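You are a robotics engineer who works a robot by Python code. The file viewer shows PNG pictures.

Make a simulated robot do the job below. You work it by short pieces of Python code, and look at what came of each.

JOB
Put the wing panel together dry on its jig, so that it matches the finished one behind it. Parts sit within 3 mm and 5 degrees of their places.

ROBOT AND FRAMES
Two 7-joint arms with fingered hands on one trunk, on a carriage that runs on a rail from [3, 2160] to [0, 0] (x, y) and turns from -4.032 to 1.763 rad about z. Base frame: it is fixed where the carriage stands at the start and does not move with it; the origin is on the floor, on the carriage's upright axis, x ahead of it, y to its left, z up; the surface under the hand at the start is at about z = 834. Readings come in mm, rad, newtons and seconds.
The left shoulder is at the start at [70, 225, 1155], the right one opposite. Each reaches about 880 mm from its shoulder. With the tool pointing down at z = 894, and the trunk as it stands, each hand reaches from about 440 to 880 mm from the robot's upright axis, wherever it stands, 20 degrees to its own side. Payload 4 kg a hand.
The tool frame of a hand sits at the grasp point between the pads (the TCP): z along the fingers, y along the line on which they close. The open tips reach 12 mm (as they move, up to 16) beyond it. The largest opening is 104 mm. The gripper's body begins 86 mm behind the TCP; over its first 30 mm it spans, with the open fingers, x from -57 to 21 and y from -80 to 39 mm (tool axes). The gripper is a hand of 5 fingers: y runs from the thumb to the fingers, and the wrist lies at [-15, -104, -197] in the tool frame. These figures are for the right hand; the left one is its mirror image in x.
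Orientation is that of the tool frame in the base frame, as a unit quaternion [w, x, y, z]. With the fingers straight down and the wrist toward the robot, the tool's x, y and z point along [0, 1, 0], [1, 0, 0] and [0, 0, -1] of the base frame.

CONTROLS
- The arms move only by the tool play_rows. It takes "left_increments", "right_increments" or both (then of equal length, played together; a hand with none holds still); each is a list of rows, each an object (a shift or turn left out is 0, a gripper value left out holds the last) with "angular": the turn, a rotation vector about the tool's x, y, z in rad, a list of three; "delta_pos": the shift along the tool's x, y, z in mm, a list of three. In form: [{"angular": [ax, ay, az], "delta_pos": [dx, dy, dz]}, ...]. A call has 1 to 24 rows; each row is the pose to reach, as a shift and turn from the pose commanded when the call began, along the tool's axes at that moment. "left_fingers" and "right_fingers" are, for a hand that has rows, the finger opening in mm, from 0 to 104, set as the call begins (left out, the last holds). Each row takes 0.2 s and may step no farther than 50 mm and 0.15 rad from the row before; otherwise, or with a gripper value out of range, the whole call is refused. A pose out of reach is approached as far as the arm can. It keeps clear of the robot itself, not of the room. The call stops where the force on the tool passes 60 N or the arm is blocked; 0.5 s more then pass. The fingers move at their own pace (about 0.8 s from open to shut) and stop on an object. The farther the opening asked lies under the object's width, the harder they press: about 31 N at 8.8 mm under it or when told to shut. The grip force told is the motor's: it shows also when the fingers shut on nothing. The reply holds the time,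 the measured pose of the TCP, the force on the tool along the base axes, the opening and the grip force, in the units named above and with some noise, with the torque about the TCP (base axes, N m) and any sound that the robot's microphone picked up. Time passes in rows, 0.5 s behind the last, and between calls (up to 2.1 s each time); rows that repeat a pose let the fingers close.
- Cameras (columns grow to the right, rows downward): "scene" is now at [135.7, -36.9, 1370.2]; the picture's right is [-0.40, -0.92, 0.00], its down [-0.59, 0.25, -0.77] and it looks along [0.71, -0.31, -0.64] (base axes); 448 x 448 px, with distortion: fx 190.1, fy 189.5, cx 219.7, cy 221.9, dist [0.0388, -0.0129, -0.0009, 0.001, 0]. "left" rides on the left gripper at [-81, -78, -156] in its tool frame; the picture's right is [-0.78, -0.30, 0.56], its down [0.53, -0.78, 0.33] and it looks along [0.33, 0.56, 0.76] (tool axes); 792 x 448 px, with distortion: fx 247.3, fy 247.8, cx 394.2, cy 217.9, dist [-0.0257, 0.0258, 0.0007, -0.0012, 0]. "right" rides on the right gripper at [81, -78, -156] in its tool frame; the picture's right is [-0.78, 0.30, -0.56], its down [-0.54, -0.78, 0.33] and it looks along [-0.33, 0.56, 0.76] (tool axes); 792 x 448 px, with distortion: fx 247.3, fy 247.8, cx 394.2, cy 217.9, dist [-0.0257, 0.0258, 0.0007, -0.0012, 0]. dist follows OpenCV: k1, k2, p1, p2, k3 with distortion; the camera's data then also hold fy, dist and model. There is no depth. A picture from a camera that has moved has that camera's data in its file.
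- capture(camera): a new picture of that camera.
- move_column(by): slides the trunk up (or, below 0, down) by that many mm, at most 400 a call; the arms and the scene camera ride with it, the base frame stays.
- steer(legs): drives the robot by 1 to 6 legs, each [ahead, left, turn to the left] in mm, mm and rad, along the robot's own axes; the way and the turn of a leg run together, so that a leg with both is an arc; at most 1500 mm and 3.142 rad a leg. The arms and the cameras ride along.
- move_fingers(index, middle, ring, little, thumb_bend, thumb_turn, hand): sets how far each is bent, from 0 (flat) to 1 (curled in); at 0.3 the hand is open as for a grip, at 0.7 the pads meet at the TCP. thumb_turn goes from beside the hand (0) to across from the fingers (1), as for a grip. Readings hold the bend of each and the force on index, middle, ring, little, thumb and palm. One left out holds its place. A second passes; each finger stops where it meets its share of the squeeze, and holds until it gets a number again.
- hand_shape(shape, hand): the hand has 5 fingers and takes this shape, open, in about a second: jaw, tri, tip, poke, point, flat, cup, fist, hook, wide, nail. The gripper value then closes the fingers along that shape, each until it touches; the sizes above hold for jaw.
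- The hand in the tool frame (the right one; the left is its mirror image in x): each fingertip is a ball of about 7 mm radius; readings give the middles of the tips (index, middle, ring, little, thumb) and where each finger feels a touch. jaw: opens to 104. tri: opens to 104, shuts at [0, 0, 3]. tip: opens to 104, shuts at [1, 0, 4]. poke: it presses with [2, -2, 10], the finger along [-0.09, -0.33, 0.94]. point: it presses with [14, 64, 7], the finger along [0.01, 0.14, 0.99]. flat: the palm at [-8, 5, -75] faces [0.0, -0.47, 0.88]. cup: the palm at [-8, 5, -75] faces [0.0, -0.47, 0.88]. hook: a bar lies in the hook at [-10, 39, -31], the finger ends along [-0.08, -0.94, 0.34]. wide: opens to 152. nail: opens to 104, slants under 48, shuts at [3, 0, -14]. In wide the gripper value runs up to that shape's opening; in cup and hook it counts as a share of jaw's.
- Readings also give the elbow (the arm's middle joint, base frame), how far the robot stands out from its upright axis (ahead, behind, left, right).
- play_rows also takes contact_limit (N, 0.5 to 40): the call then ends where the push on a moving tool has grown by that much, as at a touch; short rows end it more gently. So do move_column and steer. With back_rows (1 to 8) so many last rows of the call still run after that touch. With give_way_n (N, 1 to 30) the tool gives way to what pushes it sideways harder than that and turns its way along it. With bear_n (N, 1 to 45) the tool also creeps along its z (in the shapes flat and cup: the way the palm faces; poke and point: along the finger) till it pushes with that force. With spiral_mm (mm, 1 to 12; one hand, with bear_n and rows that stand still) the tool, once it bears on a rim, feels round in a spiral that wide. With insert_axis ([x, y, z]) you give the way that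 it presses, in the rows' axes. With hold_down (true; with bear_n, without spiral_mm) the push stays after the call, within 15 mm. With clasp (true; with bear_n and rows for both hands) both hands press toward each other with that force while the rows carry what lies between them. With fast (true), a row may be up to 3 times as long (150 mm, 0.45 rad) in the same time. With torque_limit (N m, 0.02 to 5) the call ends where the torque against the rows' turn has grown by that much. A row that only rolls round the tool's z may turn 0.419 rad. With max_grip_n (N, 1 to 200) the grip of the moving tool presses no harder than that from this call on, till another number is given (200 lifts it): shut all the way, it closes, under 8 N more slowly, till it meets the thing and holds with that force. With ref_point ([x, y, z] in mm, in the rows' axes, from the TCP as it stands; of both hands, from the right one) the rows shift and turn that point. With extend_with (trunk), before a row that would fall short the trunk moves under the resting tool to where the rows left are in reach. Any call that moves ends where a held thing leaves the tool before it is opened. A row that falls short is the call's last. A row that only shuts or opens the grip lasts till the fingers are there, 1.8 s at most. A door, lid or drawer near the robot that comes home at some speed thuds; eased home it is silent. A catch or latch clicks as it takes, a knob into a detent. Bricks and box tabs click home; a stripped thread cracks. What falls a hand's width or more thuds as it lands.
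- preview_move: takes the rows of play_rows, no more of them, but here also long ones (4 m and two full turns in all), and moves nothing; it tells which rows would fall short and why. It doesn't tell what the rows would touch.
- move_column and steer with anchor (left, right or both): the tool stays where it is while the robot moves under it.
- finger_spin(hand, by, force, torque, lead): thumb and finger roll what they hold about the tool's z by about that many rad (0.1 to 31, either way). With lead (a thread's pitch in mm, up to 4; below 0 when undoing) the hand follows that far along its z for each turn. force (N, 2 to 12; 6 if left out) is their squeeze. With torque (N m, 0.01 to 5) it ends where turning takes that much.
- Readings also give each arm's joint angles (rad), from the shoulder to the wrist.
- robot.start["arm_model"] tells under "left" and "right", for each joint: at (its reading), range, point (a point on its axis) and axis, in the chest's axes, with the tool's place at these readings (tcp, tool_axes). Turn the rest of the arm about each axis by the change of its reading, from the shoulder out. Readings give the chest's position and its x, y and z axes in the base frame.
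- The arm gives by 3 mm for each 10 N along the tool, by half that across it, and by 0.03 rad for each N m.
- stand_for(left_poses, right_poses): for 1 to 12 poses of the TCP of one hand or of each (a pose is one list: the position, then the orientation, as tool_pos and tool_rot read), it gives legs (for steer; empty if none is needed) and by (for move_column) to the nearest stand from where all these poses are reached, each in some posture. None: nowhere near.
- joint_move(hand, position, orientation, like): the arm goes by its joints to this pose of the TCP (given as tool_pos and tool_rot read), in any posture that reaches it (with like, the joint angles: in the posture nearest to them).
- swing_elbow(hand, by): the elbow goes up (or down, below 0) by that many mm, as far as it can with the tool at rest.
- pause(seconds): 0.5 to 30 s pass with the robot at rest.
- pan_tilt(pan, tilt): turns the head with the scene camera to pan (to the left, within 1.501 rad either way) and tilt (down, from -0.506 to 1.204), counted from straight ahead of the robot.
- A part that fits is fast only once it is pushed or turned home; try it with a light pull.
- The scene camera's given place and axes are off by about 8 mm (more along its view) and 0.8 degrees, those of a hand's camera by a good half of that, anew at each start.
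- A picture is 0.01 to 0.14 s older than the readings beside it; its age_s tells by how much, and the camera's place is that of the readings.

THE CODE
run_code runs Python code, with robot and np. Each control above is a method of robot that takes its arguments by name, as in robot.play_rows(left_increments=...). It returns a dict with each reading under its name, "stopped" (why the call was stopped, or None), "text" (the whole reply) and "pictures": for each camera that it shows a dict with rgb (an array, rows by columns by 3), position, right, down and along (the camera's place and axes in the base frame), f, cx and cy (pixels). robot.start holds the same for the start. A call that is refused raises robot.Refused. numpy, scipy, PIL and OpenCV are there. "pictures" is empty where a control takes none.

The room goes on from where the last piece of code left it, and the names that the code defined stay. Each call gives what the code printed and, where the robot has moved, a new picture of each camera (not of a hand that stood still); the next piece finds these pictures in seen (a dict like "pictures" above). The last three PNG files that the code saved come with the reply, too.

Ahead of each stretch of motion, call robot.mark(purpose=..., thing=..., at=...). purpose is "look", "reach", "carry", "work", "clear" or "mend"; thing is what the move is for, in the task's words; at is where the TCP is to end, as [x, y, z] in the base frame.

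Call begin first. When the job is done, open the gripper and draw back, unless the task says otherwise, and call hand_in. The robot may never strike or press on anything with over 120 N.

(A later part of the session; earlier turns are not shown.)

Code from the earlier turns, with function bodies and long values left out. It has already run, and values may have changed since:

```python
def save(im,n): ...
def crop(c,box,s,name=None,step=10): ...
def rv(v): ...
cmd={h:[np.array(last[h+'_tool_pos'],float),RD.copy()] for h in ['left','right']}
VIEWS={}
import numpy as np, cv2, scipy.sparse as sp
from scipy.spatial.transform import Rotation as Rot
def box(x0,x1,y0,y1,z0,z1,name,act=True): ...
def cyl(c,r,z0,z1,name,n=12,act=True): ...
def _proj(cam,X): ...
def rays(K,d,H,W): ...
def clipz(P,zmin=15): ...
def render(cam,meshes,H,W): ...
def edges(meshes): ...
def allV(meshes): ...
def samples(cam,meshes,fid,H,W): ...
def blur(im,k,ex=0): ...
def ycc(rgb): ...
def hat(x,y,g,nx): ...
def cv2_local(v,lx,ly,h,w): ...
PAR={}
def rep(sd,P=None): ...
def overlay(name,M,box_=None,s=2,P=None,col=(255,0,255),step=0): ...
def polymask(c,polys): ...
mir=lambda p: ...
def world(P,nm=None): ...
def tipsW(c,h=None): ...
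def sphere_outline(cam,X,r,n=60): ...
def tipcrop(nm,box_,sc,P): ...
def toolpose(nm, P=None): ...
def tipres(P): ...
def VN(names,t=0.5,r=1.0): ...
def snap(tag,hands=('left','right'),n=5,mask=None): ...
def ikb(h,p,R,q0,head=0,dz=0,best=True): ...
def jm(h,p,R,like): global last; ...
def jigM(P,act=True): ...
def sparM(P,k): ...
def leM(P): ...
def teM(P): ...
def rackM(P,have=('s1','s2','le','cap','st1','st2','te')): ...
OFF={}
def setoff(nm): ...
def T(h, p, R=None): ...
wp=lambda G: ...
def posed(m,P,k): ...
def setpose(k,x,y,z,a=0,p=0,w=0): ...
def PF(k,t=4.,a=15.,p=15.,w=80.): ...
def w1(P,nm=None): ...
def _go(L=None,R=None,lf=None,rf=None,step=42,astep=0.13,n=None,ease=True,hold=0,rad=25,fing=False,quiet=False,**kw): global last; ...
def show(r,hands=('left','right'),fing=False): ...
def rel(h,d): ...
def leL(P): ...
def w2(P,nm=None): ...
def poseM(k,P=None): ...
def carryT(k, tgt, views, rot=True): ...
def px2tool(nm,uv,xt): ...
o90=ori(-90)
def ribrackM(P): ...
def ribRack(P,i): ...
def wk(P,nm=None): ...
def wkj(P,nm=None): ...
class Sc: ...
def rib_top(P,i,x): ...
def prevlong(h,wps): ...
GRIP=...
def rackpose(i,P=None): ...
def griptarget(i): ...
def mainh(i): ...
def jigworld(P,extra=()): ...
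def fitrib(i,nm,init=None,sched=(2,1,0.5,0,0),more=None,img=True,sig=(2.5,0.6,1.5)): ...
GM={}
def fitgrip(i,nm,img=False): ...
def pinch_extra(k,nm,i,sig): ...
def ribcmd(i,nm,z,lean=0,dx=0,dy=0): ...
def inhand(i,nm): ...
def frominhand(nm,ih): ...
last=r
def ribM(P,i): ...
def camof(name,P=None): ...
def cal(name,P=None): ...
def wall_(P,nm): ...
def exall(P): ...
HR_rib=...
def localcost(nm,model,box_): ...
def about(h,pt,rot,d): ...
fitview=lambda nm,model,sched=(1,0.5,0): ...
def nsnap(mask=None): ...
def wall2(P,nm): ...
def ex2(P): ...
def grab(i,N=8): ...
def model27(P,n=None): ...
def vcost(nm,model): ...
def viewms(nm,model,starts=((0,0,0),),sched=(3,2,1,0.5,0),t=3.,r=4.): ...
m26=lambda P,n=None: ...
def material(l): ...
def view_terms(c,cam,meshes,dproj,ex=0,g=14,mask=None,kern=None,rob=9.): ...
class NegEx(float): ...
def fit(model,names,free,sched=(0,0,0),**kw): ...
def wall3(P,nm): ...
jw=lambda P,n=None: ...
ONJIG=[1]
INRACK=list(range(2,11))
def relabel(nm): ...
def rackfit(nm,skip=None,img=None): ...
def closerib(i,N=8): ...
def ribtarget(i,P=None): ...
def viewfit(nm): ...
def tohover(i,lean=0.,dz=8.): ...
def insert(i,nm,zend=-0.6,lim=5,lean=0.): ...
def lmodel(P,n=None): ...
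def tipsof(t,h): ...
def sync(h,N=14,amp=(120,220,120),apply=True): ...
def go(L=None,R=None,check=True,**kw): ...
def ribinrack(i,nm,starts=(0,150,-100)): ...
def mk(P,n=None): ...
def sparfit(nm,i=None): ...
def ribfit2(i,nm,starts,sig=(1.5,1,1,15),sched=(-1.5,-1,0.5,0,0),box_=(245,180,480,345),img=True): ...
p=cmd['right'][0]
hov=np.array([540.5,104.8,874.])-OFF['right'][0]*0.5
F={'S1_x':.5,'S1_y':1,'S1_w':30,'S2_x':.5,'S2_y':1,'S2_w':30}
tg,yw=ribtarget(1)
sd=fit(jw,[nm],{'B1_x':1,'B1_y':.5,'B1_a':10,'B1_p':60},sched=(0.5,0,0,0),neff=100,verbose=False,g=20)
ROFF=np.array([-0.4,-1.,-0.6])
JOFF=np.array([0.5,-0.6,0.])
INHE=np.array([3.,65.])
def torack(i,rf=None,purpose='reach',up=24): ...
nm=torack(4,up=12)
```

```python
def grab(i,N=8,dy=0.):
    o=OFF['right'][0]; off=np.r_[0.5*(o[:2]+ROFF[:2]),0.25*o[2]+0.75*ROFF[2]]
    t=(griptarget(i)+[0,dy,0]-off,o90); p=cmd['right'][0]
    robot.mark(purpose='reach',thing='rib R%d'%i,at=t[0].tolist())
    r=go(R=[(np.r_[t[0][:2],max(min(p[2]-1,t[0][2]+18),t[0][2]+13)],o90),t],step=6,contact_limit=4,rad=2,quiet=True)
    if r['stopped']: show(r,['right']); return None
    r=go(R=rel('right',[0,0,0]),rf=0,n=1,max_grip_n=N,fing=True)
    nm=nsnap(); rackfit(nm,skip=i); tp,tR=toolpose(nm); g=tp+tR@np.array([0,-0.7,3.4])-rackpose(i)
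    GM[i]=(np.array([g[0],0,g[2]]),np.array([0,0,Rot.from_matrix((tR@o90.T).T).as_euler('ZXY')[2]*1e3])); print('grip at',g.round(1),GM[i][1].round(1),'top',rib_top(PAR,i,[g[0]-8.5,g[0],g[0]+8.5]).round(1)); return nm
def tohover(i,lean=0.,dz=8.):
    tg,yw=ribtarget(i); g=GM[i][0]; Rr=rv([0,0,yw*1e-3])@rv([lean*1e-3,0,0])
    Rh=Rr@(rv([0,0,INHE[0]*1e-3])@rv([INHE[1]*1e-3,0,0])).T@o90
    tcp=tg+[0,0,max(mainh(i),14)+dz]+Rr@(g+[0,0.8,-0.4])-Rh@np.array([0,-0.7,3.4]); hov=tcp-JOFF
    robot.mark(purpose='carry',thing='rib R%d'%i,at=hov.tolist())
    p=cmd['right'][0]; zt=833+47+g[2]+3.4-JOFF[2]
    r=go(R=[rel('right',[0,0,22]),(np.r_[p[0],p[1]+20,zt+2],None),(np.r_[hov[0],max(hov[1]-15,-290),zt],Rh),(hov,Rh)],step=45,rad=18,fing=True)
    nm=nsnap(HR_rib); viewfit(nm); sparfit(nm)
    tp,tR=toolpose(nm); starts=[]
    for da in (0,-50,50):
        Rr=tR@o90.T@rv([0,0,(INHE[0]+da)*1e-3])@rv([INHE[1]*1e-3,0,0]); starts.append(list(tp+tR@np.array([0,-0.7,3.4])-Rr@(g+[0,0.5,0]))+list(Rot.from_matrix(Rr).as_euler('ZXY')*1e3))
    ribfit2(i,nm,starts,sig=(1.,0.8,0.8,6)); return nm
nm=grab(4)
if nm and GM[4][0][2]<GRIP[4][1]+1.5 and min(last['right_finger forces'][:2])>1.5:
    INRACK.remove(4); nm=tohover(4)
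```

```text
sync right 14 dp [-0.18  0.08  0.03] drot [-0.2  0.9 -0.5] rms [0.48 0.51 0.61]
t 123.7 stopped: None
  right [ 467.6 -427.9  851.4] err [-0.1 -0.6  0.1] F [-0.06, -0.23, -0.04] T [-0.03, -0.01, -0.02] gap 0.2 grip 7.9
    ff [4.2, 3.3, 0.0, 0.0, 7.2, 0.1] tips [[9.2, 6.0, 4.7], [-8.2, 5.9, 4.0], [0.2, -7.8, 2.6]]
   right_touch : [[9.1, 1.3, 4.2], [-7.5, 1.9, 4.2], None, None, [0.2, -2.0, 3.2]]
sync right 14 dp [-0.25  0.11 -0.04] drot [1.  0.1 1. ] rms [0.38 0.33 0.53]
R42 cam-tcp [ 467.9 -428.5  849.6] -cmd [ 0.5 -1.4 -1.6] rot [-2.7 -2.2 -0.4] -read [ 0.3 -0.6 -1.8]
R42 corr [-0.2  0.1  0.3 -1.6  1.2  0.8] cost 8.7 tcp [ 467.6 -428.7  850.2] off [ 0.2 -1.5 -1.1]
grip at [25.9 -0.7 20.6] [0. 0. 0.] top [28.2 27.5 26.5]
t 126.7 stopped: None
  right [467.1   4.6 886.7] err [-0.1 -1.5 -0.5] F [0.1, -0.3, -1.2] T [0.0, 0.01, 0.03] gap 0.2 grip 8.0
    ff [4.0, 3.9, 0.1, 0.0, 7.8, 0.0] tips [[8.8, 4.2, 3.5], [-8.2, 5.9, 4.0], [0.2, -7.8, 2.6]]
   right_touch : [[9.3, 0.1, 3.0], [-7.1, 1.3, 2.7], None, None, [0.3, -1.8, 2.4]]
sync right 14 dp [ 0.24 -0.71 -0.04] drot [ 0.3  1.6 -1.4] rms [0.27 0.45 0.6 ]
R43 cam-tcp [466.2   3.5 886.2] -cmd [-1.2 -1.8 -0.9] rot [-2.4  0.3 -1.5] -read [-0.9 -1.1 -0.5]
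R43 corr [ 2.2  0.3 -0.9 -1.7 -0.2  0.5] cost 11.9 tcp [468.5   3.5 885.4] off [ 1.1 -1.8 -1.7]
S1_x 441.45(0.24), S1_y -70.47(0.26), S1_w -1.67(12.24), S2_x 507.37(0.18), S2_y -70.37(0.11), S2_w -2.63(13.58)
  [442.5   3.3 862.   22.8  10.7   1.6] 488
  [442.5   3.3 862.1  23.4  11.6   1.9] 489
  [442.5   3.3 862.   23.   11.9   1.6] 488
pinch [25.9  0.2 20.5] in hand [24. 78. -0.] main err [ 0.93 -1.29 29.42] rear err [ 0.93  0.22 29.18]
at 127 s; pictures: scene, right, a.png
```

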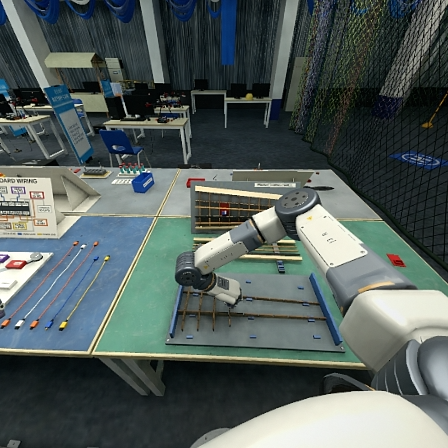

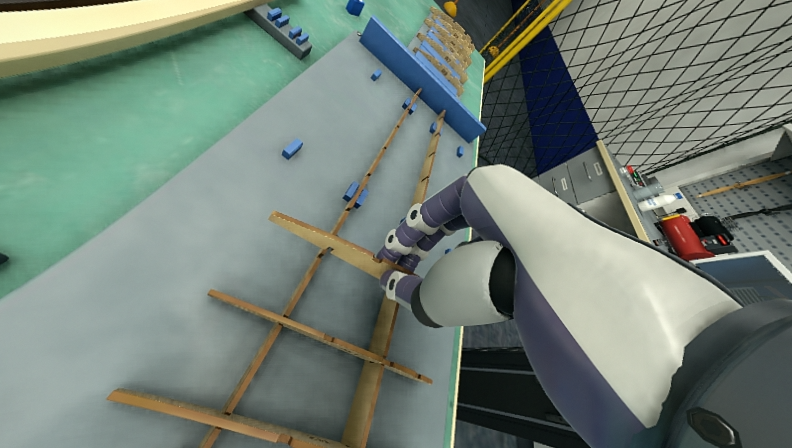

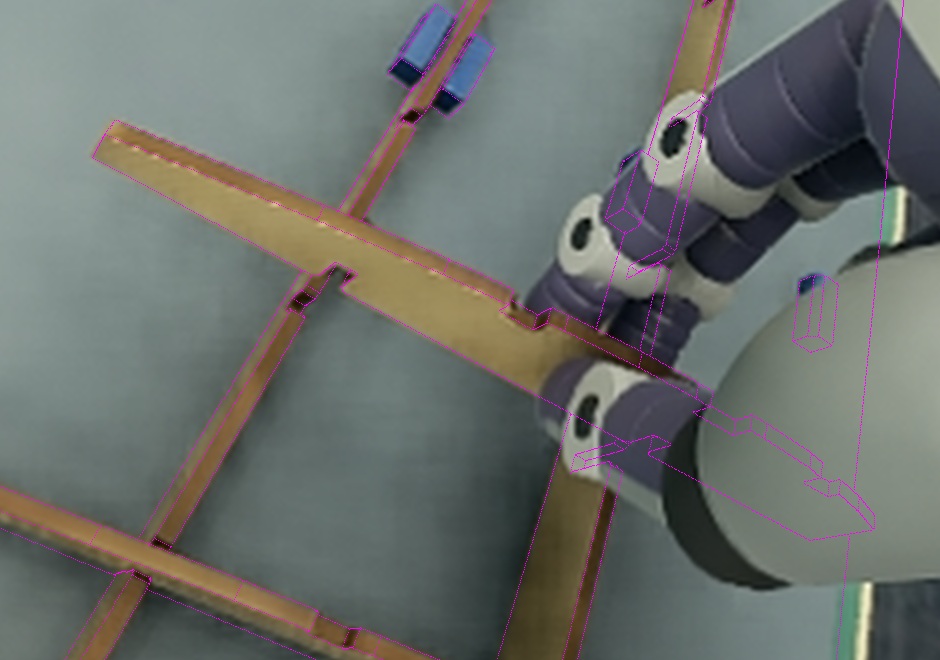

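```python
JEND=np.array([0.7,-0.9,0.3])
def insert(i,nm,zend=-0.8,lim=5,lean=0.):
    ih=inhand(i,nm); z0=PAR['B%d_z'%i]-ribtarget(i)[0][2]; d=(OFF['right'][0]-JEND)*[0.4,0.4,0.8]
    t1=ribcmd(i,nm,max(z0-3,min(z0,max(mainh(i),14)+3)),lean);t2=ribcmd(i,nm,zend,lean); t1=(t1[0]+d*[1,1,0],t1[1]); t2=(t2[0]+d,t2[1])
    robot.mark(purpose='carry',thing='rib R%d'%i,at=t2[0].tolist())
    r=go(R=[t1,t2],step=4,astep=0.04,contact_limit=lim,rad=1,hold=2,fing=True)
    nm2=nsnap(HR_rib); viewfit(nm2); sparfit(nm2); s0=np.array(frominhand(nm2,ih)); tg,yw=ribtarget(i)
    ribfit2(i,nm2,[s0,np.r_[tg[:2],s0[2],yw,20,0]],sig=(1.5,1,1.5,20)); return nm2
nm=insert(4,nm)
```

```text
t 129.5 stopped: stopped in row 12 (right hand): the force on the tool changed by as much as
  right [466.6   7.2 860.9] err [ 0.   1.4 -0.1] F [-0.3, -0.4, 0.5] T [-0.01, -0.03, 0.04] gap 0.2 grip 8.1
    ff [4.3, 4.0, 0.0, 0.0, 8.2, 0.1] tips [[8.8, 4.2, 3.5], [-8.2, 5.9, 4.0], [-0.2, -7.4, 2.8]]
   right_touch : [[9.0, 0.1, 4.0], [-7.8, 1.6, 3.8], None, None, [0.2, -1.9, 2.8]]
sync right 20 dp [-0.06  0.43 -2.01] drot [2.7 0.6 2.8] rms [0.47 0.61 0.6 ]
R44 cam-tcp [466.9   5.6 859.1] -cmd [ 0.4 -0.6  0.1] rot [-1.6 -0.8 -1.7] -read [ 0.3 -1.6 -1.8]
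R44 corr [-0.1 -0.2 -0.5 -0.4 -3.5  0.5] cost 9.2 tcp [467.3   5.4 858.4] off [ 0.8 -0.9 -0.6]
S1_x 441.48(0.22), S1_y -70.32(0.20), S1_w 11.49(12.27), S2_x 507.37(0.18), S2_y -70.36(0.08), S2_w 27.38(13.18)
  [441.9   4.7 835.1  30.  -21.1  -3. ] 384
  [441.9   4.7 835.1  30.7 -18.9  -3.2] 383
pinch [25.7 -0.  20.2] in hand [51. 56. -7.] main err [0.2  0.12 2.47] rear err [0.09 2.34 2.57]
at 130 s; pictures: scene, right, a.png
```

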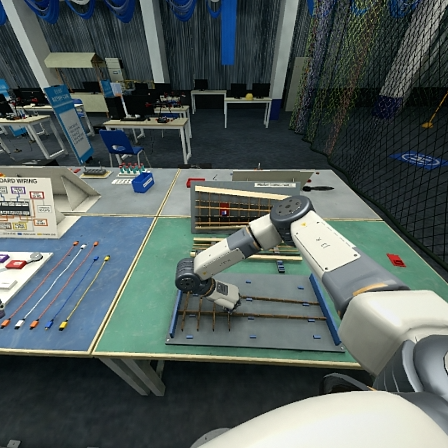

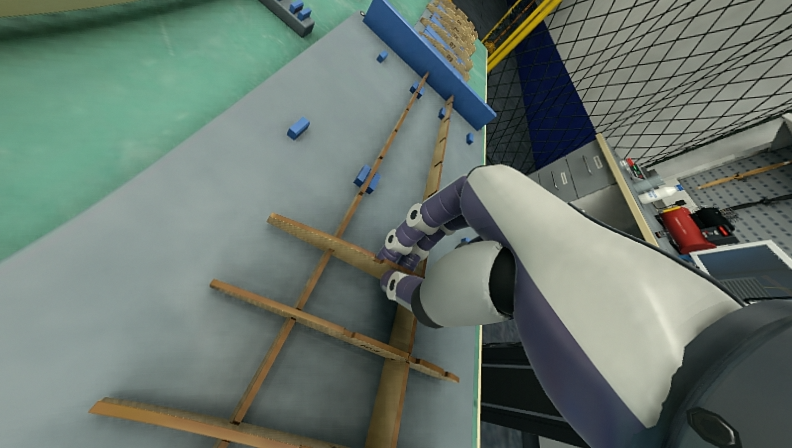

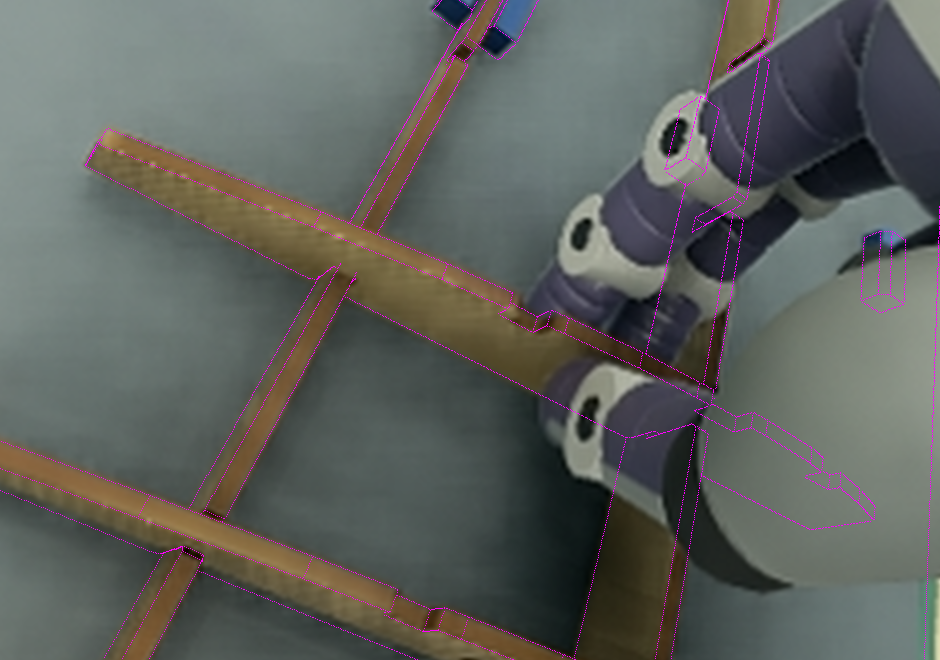

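```python
def reseat(i,nm,zend=-0.8,lim=5,lean=0.,dy=0.,up=1.0):
    ih=inhand(i,nm); z0=PAR['B%d_z'%i]-ribtarget(i)[0][2]; w0=PAR['B%d_w'%i]
    t1=ribcmd(i,nm,z0+up,lean,dy=dy);t2=ribcmd(i,nm,zend,lean,dy=dy); print('step',(t1[0]-cmd['right'][0]).round(2),(t2[0]-cmd['right'][0]).round(2))
    robot.mark(purpose='carry',thing='rib R%d'%i,at=t2[0].tolist())
    r=go(R=[t1,t2],step=1.5,astep=0.02,contact_limit=lim,rad=0.3,hold=2,fing=True)
    nm2=nsnap(HR_rib); viewfit(nm2); sparfit(nm2); s0=np.array(frominhand(nm2,ih)); tg,yw=ribtarget(i)
    ribfit2(i,nm2,[s0,np.r_[tg[:2],s0[2],yw,20,0]],sig=(1.5,1,1.5,20)); return nm2
nm=reseat(4,nm,dy=-0.2)
```

```text
step [-0.13 -1.42  0.91] [-0.13 -1.42 -3.27]
t 131.4 stopped: stopped in row 7 (right hand): the force on the tool changed by as much as 
  right [465.4   5.4 859.9] err [-1.   0.2  0.2] F [0.3, -0.1, 0.9] T [0.02, 0.02, 0.03] gap 0.2 grip 8.0
    ff [2.8, 4.2, 0.1, 0.0, 7.3, 0.1] tips [[8.8, 4.2, 3.5], [-9.9, 5.8, 3.5], [-0.2, -7.4, 2.8]]
   right_touch : [[8.1, -0.4, 3.4], [-8.4, 1.4, 3.1], None, None, [0.5, -2.7, 3.5]]
sync right 20 dp [ 0.11 -0.1  -1.1 ] drot [ 4.6  1.3 -6.6] rms [0.65 0.56 0.58]
R45 cam-tcp [466.7   3.7 858.6] -cmd [ 0.2 -1.3  0. ] rot [-1.1 -7.1  0.4] -read [ 1.3 -1.7 -1.3]
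R45 corr [ 0.2  2.  -1.9 -7.6 -3.   0.6] cost 10.1 tcp [467.5   4.6 857.1] off [ 1.  -0.5 -1.5]
S1_x 441.82(0.24), S1_y -69.42(0.28), S1_w 21.98(15.42), S2_x 507.87(0.17), S2_y -70.34(0.12), S2_w 16.77(12.46)
  [442.2   4.9 833.1  12.3  -9.4  -6.6] 435
  [442.2   4.9 833.2  12.5  -9.7  -5.8] 436
pinch [25.7 -0.3 20.5] in hand [62. 52. -6.] main err [ 0.05 -0.6   0.52] rear err [-0.03  1.2   0.85]
at 132 s; pictures: scene, a.png
```

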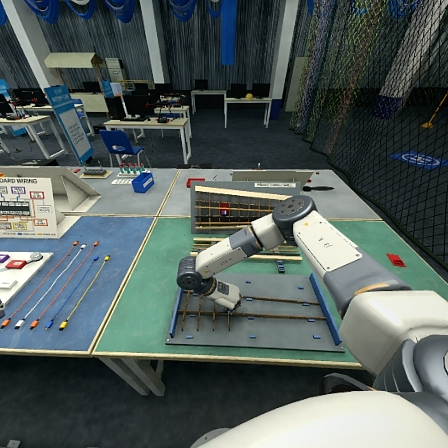

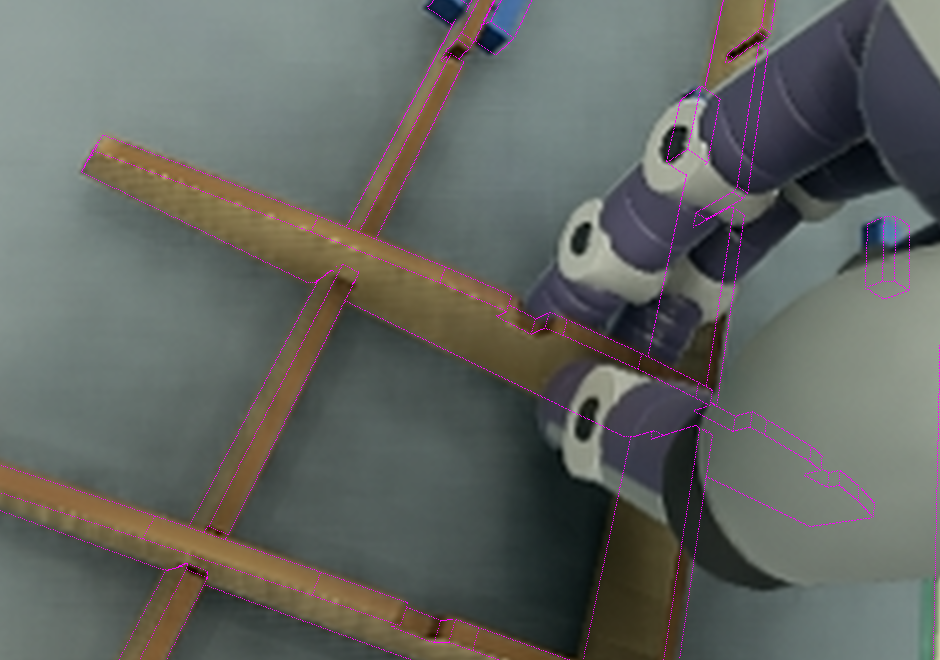

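```python
def hyp(i,nm,cases=((0,0),(1.2,-20),(2.2,-42),(4,-15)),bx=(250,195,420,285),s=6):
    k='B%d'%i; tg,yw=ribtarget(i); s_=(5.5-i)*50; d=PAR['d0']+PAR['d1']*1e-3*s_; out=[];ims=[]
    def lm(P,n=None):
        M=jigM(P,False)+posed(sparM(P,1),P,'S1')+posed(sparM(P,2),P,'S2')
        for m in M: m.act=False
        return M+posed(ribM(P,i),P,k)
    for z,w in cases:
        setpose(k,tg[0],tg[1]+z*.4,tg[2]+z,yw-w*.5,0,w)
        sd=fit(lm,[nm],{k+'_x':3,k+'_y':3,k+'_a':60,k+'_p':100},sched=(-1.5,-1,0.5,0,0),neff=100,verbose=False,g=20)
        p,R=poseM(k);p1,R1_=poseM('S1');p2,R2_=poseM('S2'); tp,tR=toolpose(nm); v=[PAR[k+'_'+a] for a in 'xyzapw']; out.append(v)
        print(np.round(v,1),round(localcost(nm,lm,(245,180,400,275))),'main',(p+R@[0,0,8]-(p1+R1_@[0,s_,8])).round(1),'rear',(p+R@[d,0,8]-(p2+R2_@[0,s_/np.cos(.0576),8])).round(1),'pinch',(R.T@(tp+tR@np.array([0,-0.7,3.4])-p)).round(1))
        ims.append(overlay(nm,lm(PAR),bx,s))
    return out,ims
for v in ('R44','R45'):
    sparfit(v); print(np.round([PAR[k] for k in VN([v])],1)); out,ims=hyp(4,v)
save(np.vstack([ims[0],ims[2]]),'a.png'); save(np.vstack([crop(VIEWS[v],(300,220,390,275),10) for v in('R39','R45')]),'b.png')
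```

```text
S1_x 441.53(0.22), S1_y -70.21(0.25), S1_w 11.46(12.19), S2_x 507.43(0.18), S2_y -70.36(0.08), S2_w 27.59(13.17)
[ 0.9 -0.2 -0.3 -0.3  0.8  0.2]
[442.2   3.6 832.7  28.4 -13.6   0. ] 110 main [ 0.5 -1.1  0.1] rear [ 0.4  1.  -0. ] pinch [25.5  1.2 22.7]
[442.1   4.2 833.9  36.8 -20.1 -20. ] 107 main [ 0.2 -0.5  1.3] rear [0.  2.3 2.6] pinch [26.   0.3 21. ]
[442.2   4.5 834.9  48.  -27.2 -42. ] 96 main [ 0.2 -0.1  2.3] rear [-0.1  3.5  5.1] pinch [26.3 -0.5 19.4]
[442.    5.4 836.7  35.7 -26.4 -15. ] 96 main [0.1 0.8 4.1] rear [-0.1  3.5  5. ] pinch [25.9 -1.  18.3]
S1_x 441.89(0.24), S1_y -69.46(0.31), S1_w 7.40(15.75), S2_x 507.89(0.17), S2_y -70.35(0.12), S2_w 18.94(12.73)
[ 0.9  2.  -1.7 -7.5 -1.3 -0.1]
[442.3   4.7 832.7   9.1 -10.9   0. ] 107 main [ 0.2 -0.8  0.1] rear [ 0.1  0.7 -0. ] pinch [25.6  0.  21.3]
[442.2   5.3 833.9  16.7 -12.2 -20. ] 107 main [-0.  -0.1  1.3] rear [-0.2  2.   2.6] pinch [26.  -0.9 19.5]
[442.4   5.6 834.9  28.1 -17.5 -42. ] 99 main [-0.   0.2  2.3] rear [-0.3  3.1  5.1] pinch [26.2 -1.5 18. ]
[442.2   6.5 836.7  16.  -18.2 -15. ] 97 main [0.  1.1 4.1] rear [-0.1  3.1  5. ] pinch [25.9 -2.1 16.8]
at 132 s; pictures: a.png, b.png
```

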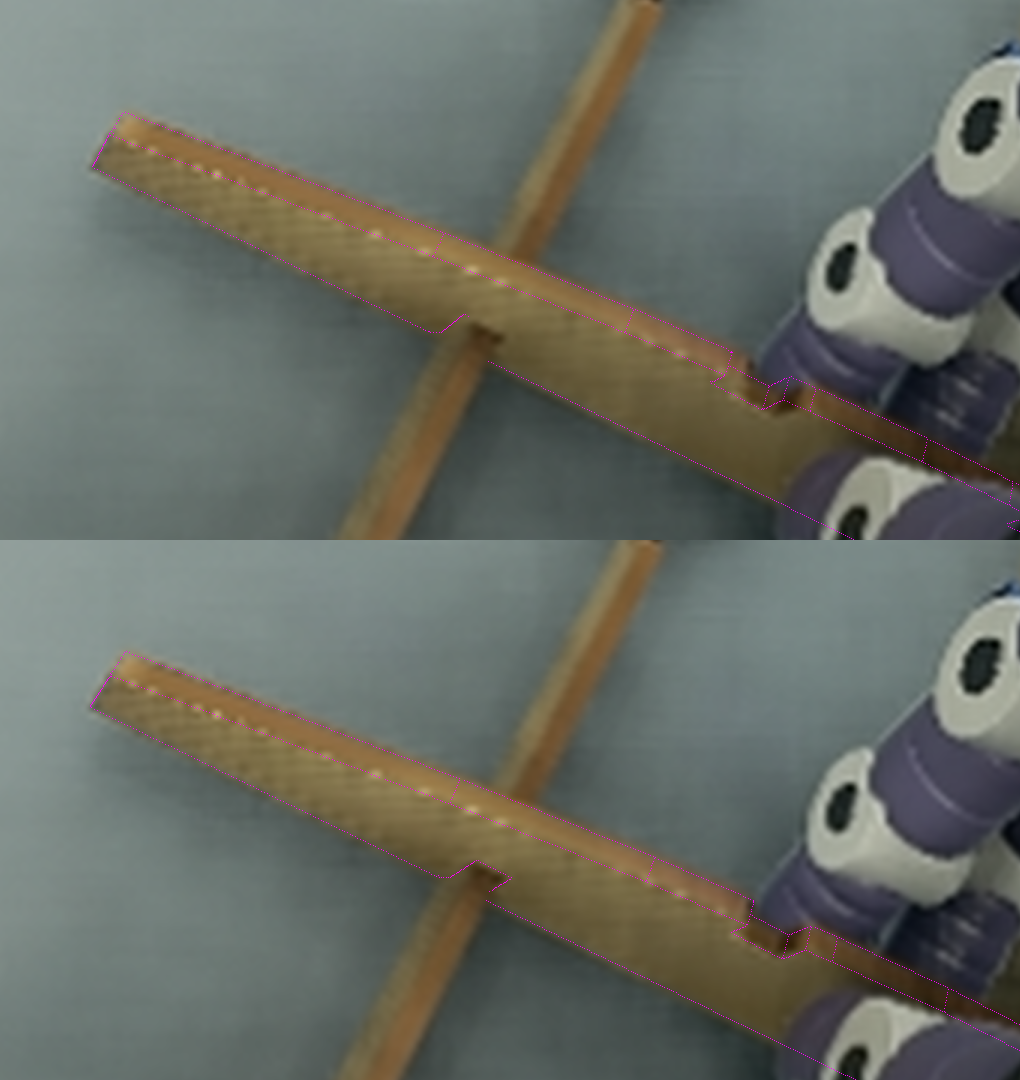

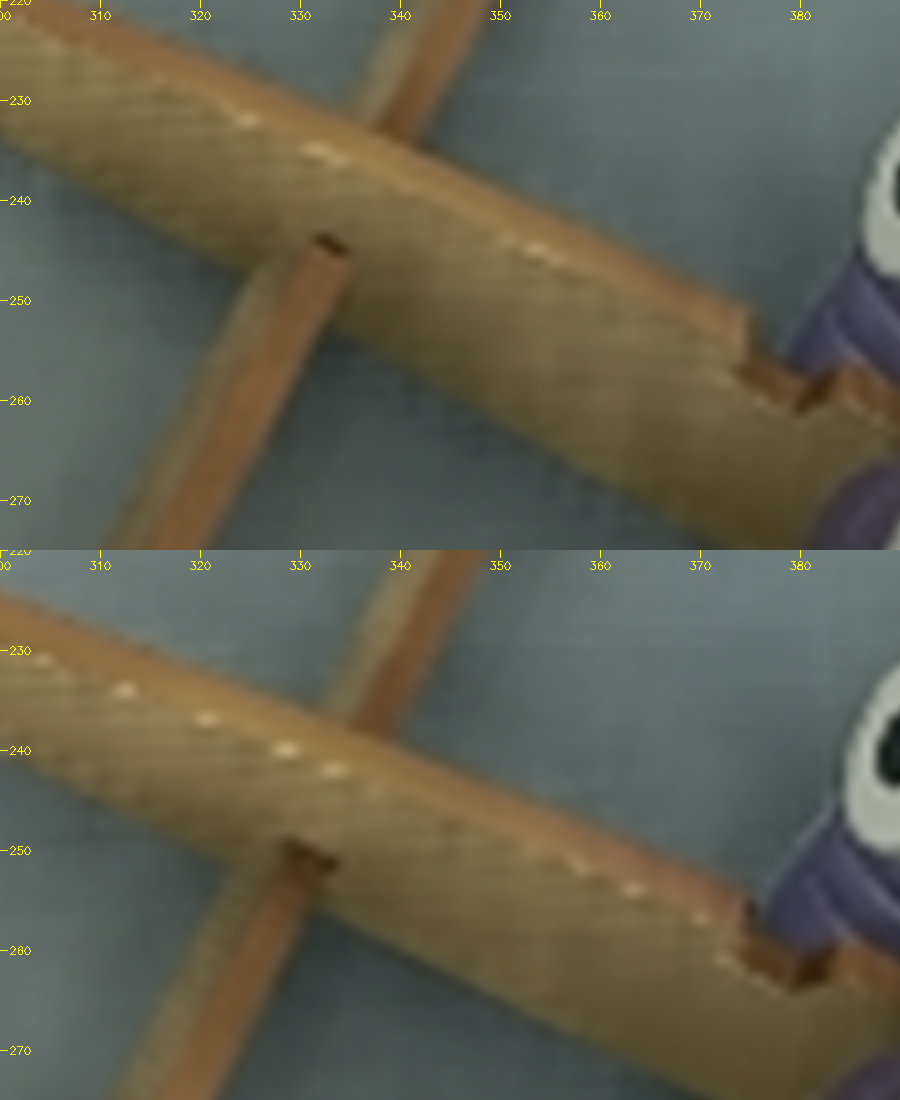

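```python
setpose('B4',*out[2]); tg,yw=ribtarget(4); ih=inhand(4,'R45')
t=carryT('B4',(tg[0],tg[1]-0.1,PAR['B4_z']+2.0,yw,0,PAR['B4_w']),['R45'])['right']; print(t[0]-cmd['right'][0],yw)
robot.mark(purpose='mend',thing='rib R4',at=t[0].tolist())
r=go(R=[rel('right',[0,0,2.]),t],step=2,astep=0.03,rad=0.5,hold=1,fing=True)
nm=nsnap(HR_rib); viewfit(nm); sparfit(nm); print(np.round(frominhand(nm,ih),1))
out,ims=hyp(4,nm,((2,0),(4,-42),(4,-20),(5,-5),(6,-20)))
save(np.vstack([ims[1],ims[3]]),'a.png')
```

```text
[-0.325 -1.604  1.967] -12.773099308572014
t 132.5 stopped: None
  right [467.5   3.8 861.7] err [1.3 0.3 1.2] F [-0.2, -0.3, -1.1] T [0.01, 0.0, 0.03] gap 0.2 grip 7.8
    ff [3.2, 3.8, 0.0, 0.1, 6.9, 0.0] tips [[8.8, 4.2, 3.5], [-9.9, 5.8, 3.5], [-0.2, -7.4, 2.8]]
   right_touch : [[7.8, -0.3, 3.8], [-8.9, 1.2, 2.3], None, None, [0.0, -2.9, 3.1]]
sync right 14 dp [-0.18 -0.01  0.07] drot [ 0.1 -0.   0.1] rms [0.55 0.59 0.61]
R46 cam-tcp [466.4   2.9 860.5] -cmd [ 0.4 -0.5 -0.1] rot [-2.8 -3.7 -5.3] -read [-1.1 -0.9 -1.2]
R46 corr [ 0.7  1.6 -1.5 -5.4 -3.8  4.8] cost 9.7 tcp [468.1   3.3 859.1] off [ 2.1 -0.1 -1.5]
S1_x 441.55(0.22), S1_y -69.33(0.17), S1_w 15.89(13.20), S2_x 507.77(0.17), S2_y -70.29(0.10), S2_w 3.63(12.97)
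[442.7   5.9 837.7 -13.3   3.  -39.3]
[441.3   4.6 834.7 -46.7  -5.8   0. ] 122 main [-0.5 -1.1  2.1] rear [-0.8 -3.4  2. ] pinch [26.8  0.5 21.9]
[448.1  -0.3 836.7  85.3 -41.9 -42. ] 215 main [ 5.9 -5.7  4.1] rear [5.4 1.4 6.9] pinch [21.2  1.7 19.1]
[442.2   5.7 836.7 -38.3   6.7 -20. ] 110 main [0.3 0.  4.1] rear [ 0.  -1.7  5.4] pinch [26.4 -0.7 19.4]
[441.9   5.9 837.7 -44.8 -11.   -5. ] 118 main [0.1 0.4 5.1] rear [-0.2 -1.8  5.3] pinch [26.4 -1.  18.8]
[442.5   6.5 838.7 -38.   -8.3 -20. ] 116 main [0.5 0.9 6.1] rear [ 0.3 -0.8  7.4] pinch [26.1 -1.7 17.4]
at 133 s; pictures: scene, a.png
```

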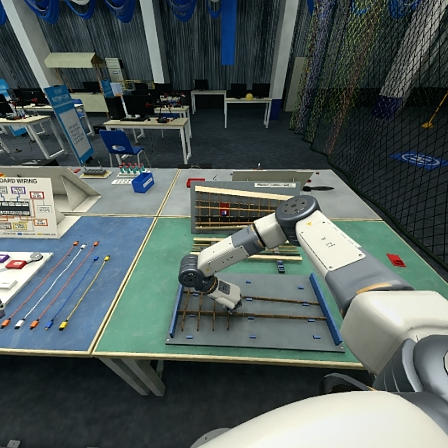

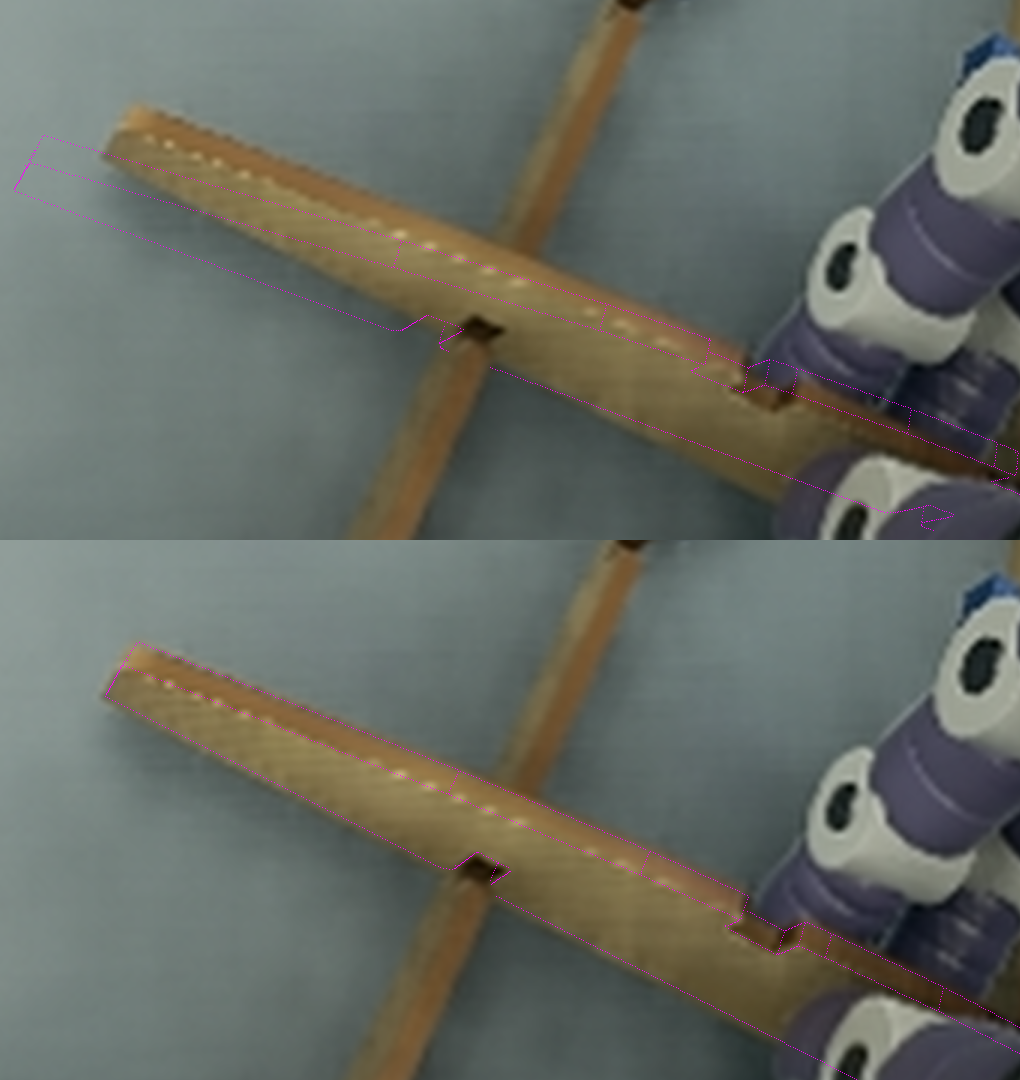

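```python
setpose('B4',442.4,6.1,837.9,-36,0,-24); tg,yw=ribtarget(4); ih=inhand(4,nm)
p,R=poseM('B4');p2,R2_=poseM('S2'); print(p+R@[70.2,0,8]-(p2+R2_@[0,75/np.cos(.0576),8]))
t1=carryT('B4',(tg[0],tg[1]+0.3,837.4,yw-8,0,-24),[nm])['right']; t2=carryT('B4',(tg[0],tg[1]+0.3,tg[2]-1.3,yw-8,0,-10),[nm])['right']; print(t1[0]-cmd['right'][0],t2[0]-cmd['right'][0])
robot.mark(purpose='carry',thing='rib R4',at=t2[0].tolist())
r=go(R=[t1,t2],step=1.5,astep=0.01,contact_limit=5,rad=0.3,hold=2,fing=True)
nm=nsnap(HR_rib); viewfit(nm); sparfit(nm); out,ims=hyp(4,nm,((0,0),(2.2,-42)))
save(np.vstack(ims),'a.png')
```

```text
[ 0.154 -1.119  6.824]
[-0.474  0.242 -0.5  ] [-0.166  0.235 -6.847]
t 134.9 stopped: None
  right [466.1   4.2 855.9] err [0.3 0.5 2.1] F [0.02, -0.25, 3.54] T [0.03, 0.04, 0.0] gap 0.4 grip 7.5
    ff [4.1, 4.3, 0.1, 0.0, 8.6, 0.1] tips [[9.9, 4.1, 3.5], [-8.8, 5.8, 2.9], [0.1, -7.9, 3.1]]
   right_touch : [[9.0, 0.1, 3.0], [-9.4, 1.2, 2.2], None, None, [0.3, -2.6, 3.0]]
sync right 14 dp [-0.27 -0.12  0.3 ] drot [-0.5  0.7 -0.4] rms [0.46 0.44 0.58]
R47 cam-tcp [467.9   3.8 854.1] -cmd [2.3 0.3 0.1] rot [-2.  -1.2 -2.4] -read [ 1.8 -0.4 -1.8]
R47 corr [-0.2  1.  -0.3 -4.3 -1.  -0.1] cost 9.7 tcp [467.8   4.2 854. ] off [ 2.3  0.6 -0.1]
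S1_x 441.37(0.22), S1_y -68.91(0.17), S1_w 7.75(12.44), S2_x 507.47(0.17), S2_y -70.60(0.09), S2_w 3.85(13.12)
[441.8   6.  832.7 -28.9 -12.8   0. ] 85 main [0.3 0.  0.1] rear [ 0.1 -0.3 -0. ] pinch [25.9 -0.8 18.6]
[442.    6.9 834.9  -9.7 -19.7 -42. ] 100 main [0.1 0.9 2.3] rear [-0.1  2.   5.1] pinch [26.5 -2.2 15.2]
at 135 s; pictures: scene, right, a.png
```

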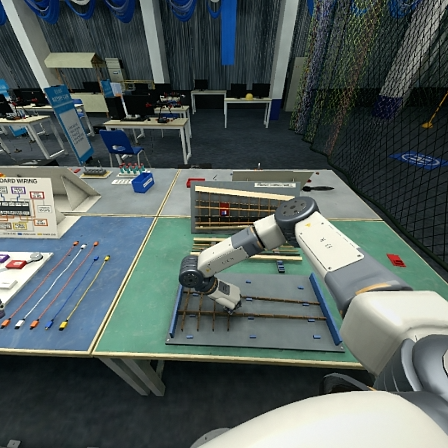

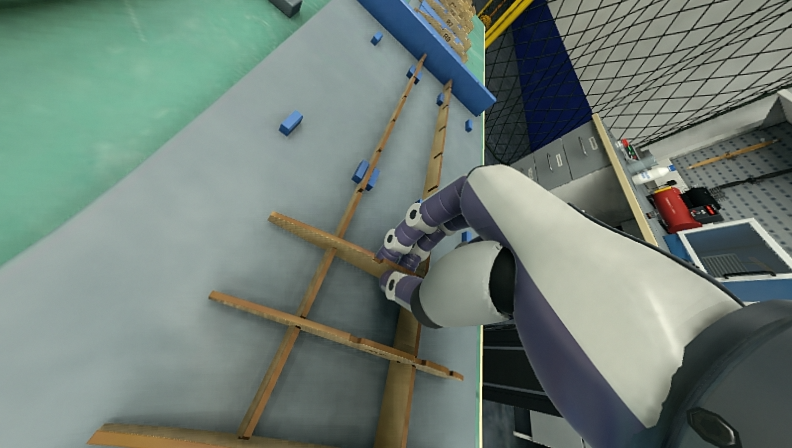

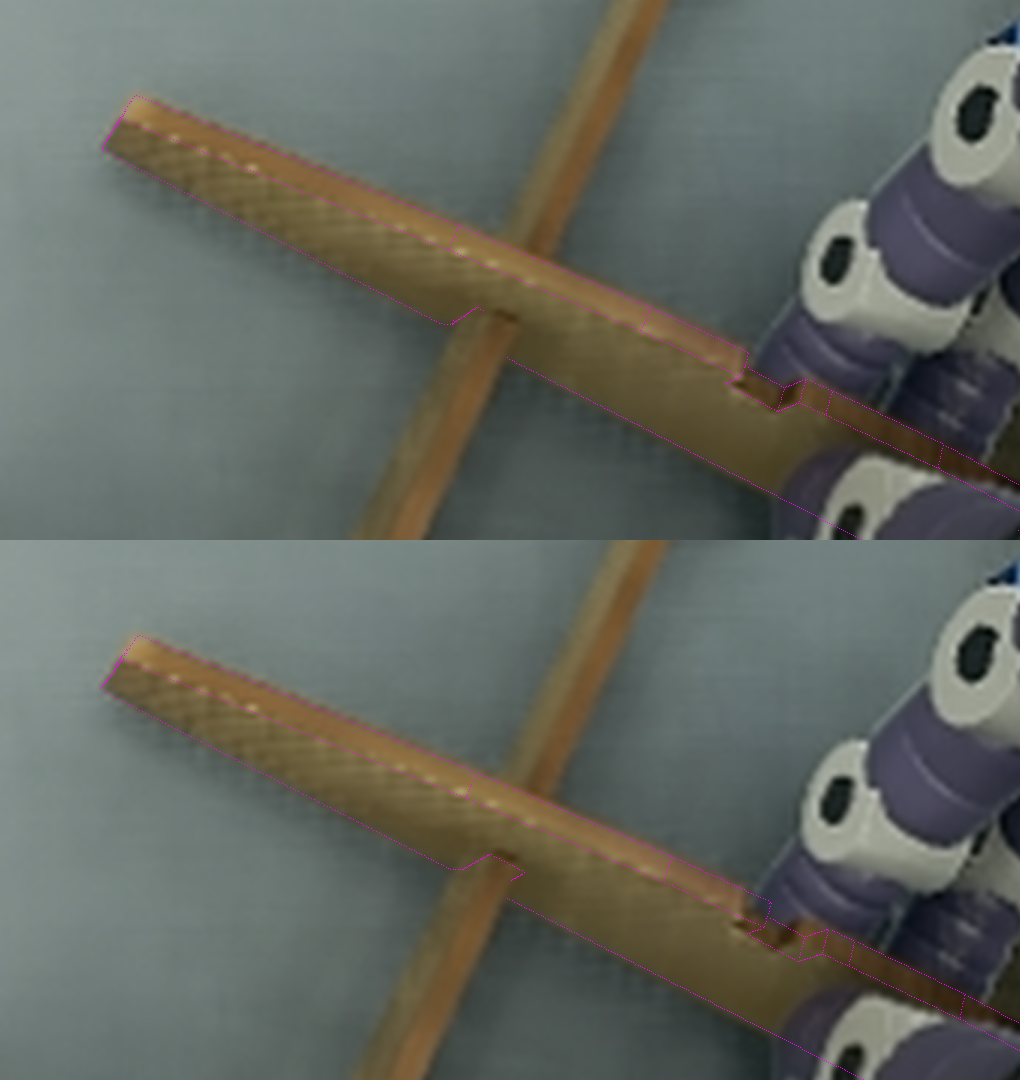

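```python
def release(i,rf=8):
    robot.mark(purpose='clear',thing='rib R%d'%i,at=cmd['right'][0].tolist())
    r=go(R=rel('right',[0,0,0.5]),rf=rf,n=1,quiet=True); ONJIG.append(i)
    nm=nsnap(HR_rib); viewfit(nm); sparfit(nm); out,ims=hyp(i,nm,((2.2,-42),(0,0))); return nm,ims
nm,ims=release(4); save(np.vstack(ims),'b.png')
nm=torack(5)
```

```text
sync right 14 dp [0.5  0.16 0.02] drot [ 0.2 -1.3 -0.3] rms [0.57 0.5  0.5 ]
R48 cam-tcp [466.8   3.  853.8] -cmd [ 0.8 -0.7 -0.8] rot [-1.7 -0.8 -2.1] -read [-0.6 -0.4 -0.1]
R48 corr [ 0.5  1.5 -1.1 -4.2 -1.6 -0.6] cost 10.2 tcp [467.5   3.9 852.8] off [ 1.5  0.2 -1.7]
S1_x 441.35(0.22), S1_y -68.90(0.16), S1_w 5.99(12.96), S2_x 507.40(0.16), S2_y -70.70(0.08), S2_w 5.25(12.58)
[442.    6.9 834.9 -10.1 -24.6 -42. ] 106 main [0.1 1.  2.3] rear [-0.1  2.2  5.1] pinch [26.2 -2.6 13.8]
[441.8   6.  832.7 -29.1 -15.9   0. ] 91 main [0.2 0.  0.1] rear [ 0.1 -0.2 -0. ] pinch [25.9 -1.1 17.2]
t 140.5 stopped: None
  right [ 466.7 -731.   872.3] err [ 0.2  2.3 -0.7] F [-0.3, -0.4, 0.4] T [0.02, -0.04, -0.01] gap 9.1 grip 0.1
sync right 14 dp [0.21 0.43 0.08] drot [-0.8  0.1  0.3] rms [0.28 0.47 0.36]
R49 cam-tcp [ 467.7 -732.8  872.5] -cmd [ 1.   0.1 -0.5] rot [ 1.1 -0.9  4. ] -read [ 1.  -1.8  0.2]
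R49 corr [-0.2  1.  -1.1 -1.3 -2.  -1.2] cost 7.3 tcp [ 467.6 -731.9  871.4] off [ 0.9  1.  -1.7]
grip target [ 466.1 -734.3  849.4]
at 141 s; pictures: scene, right, b.png, a.png
```

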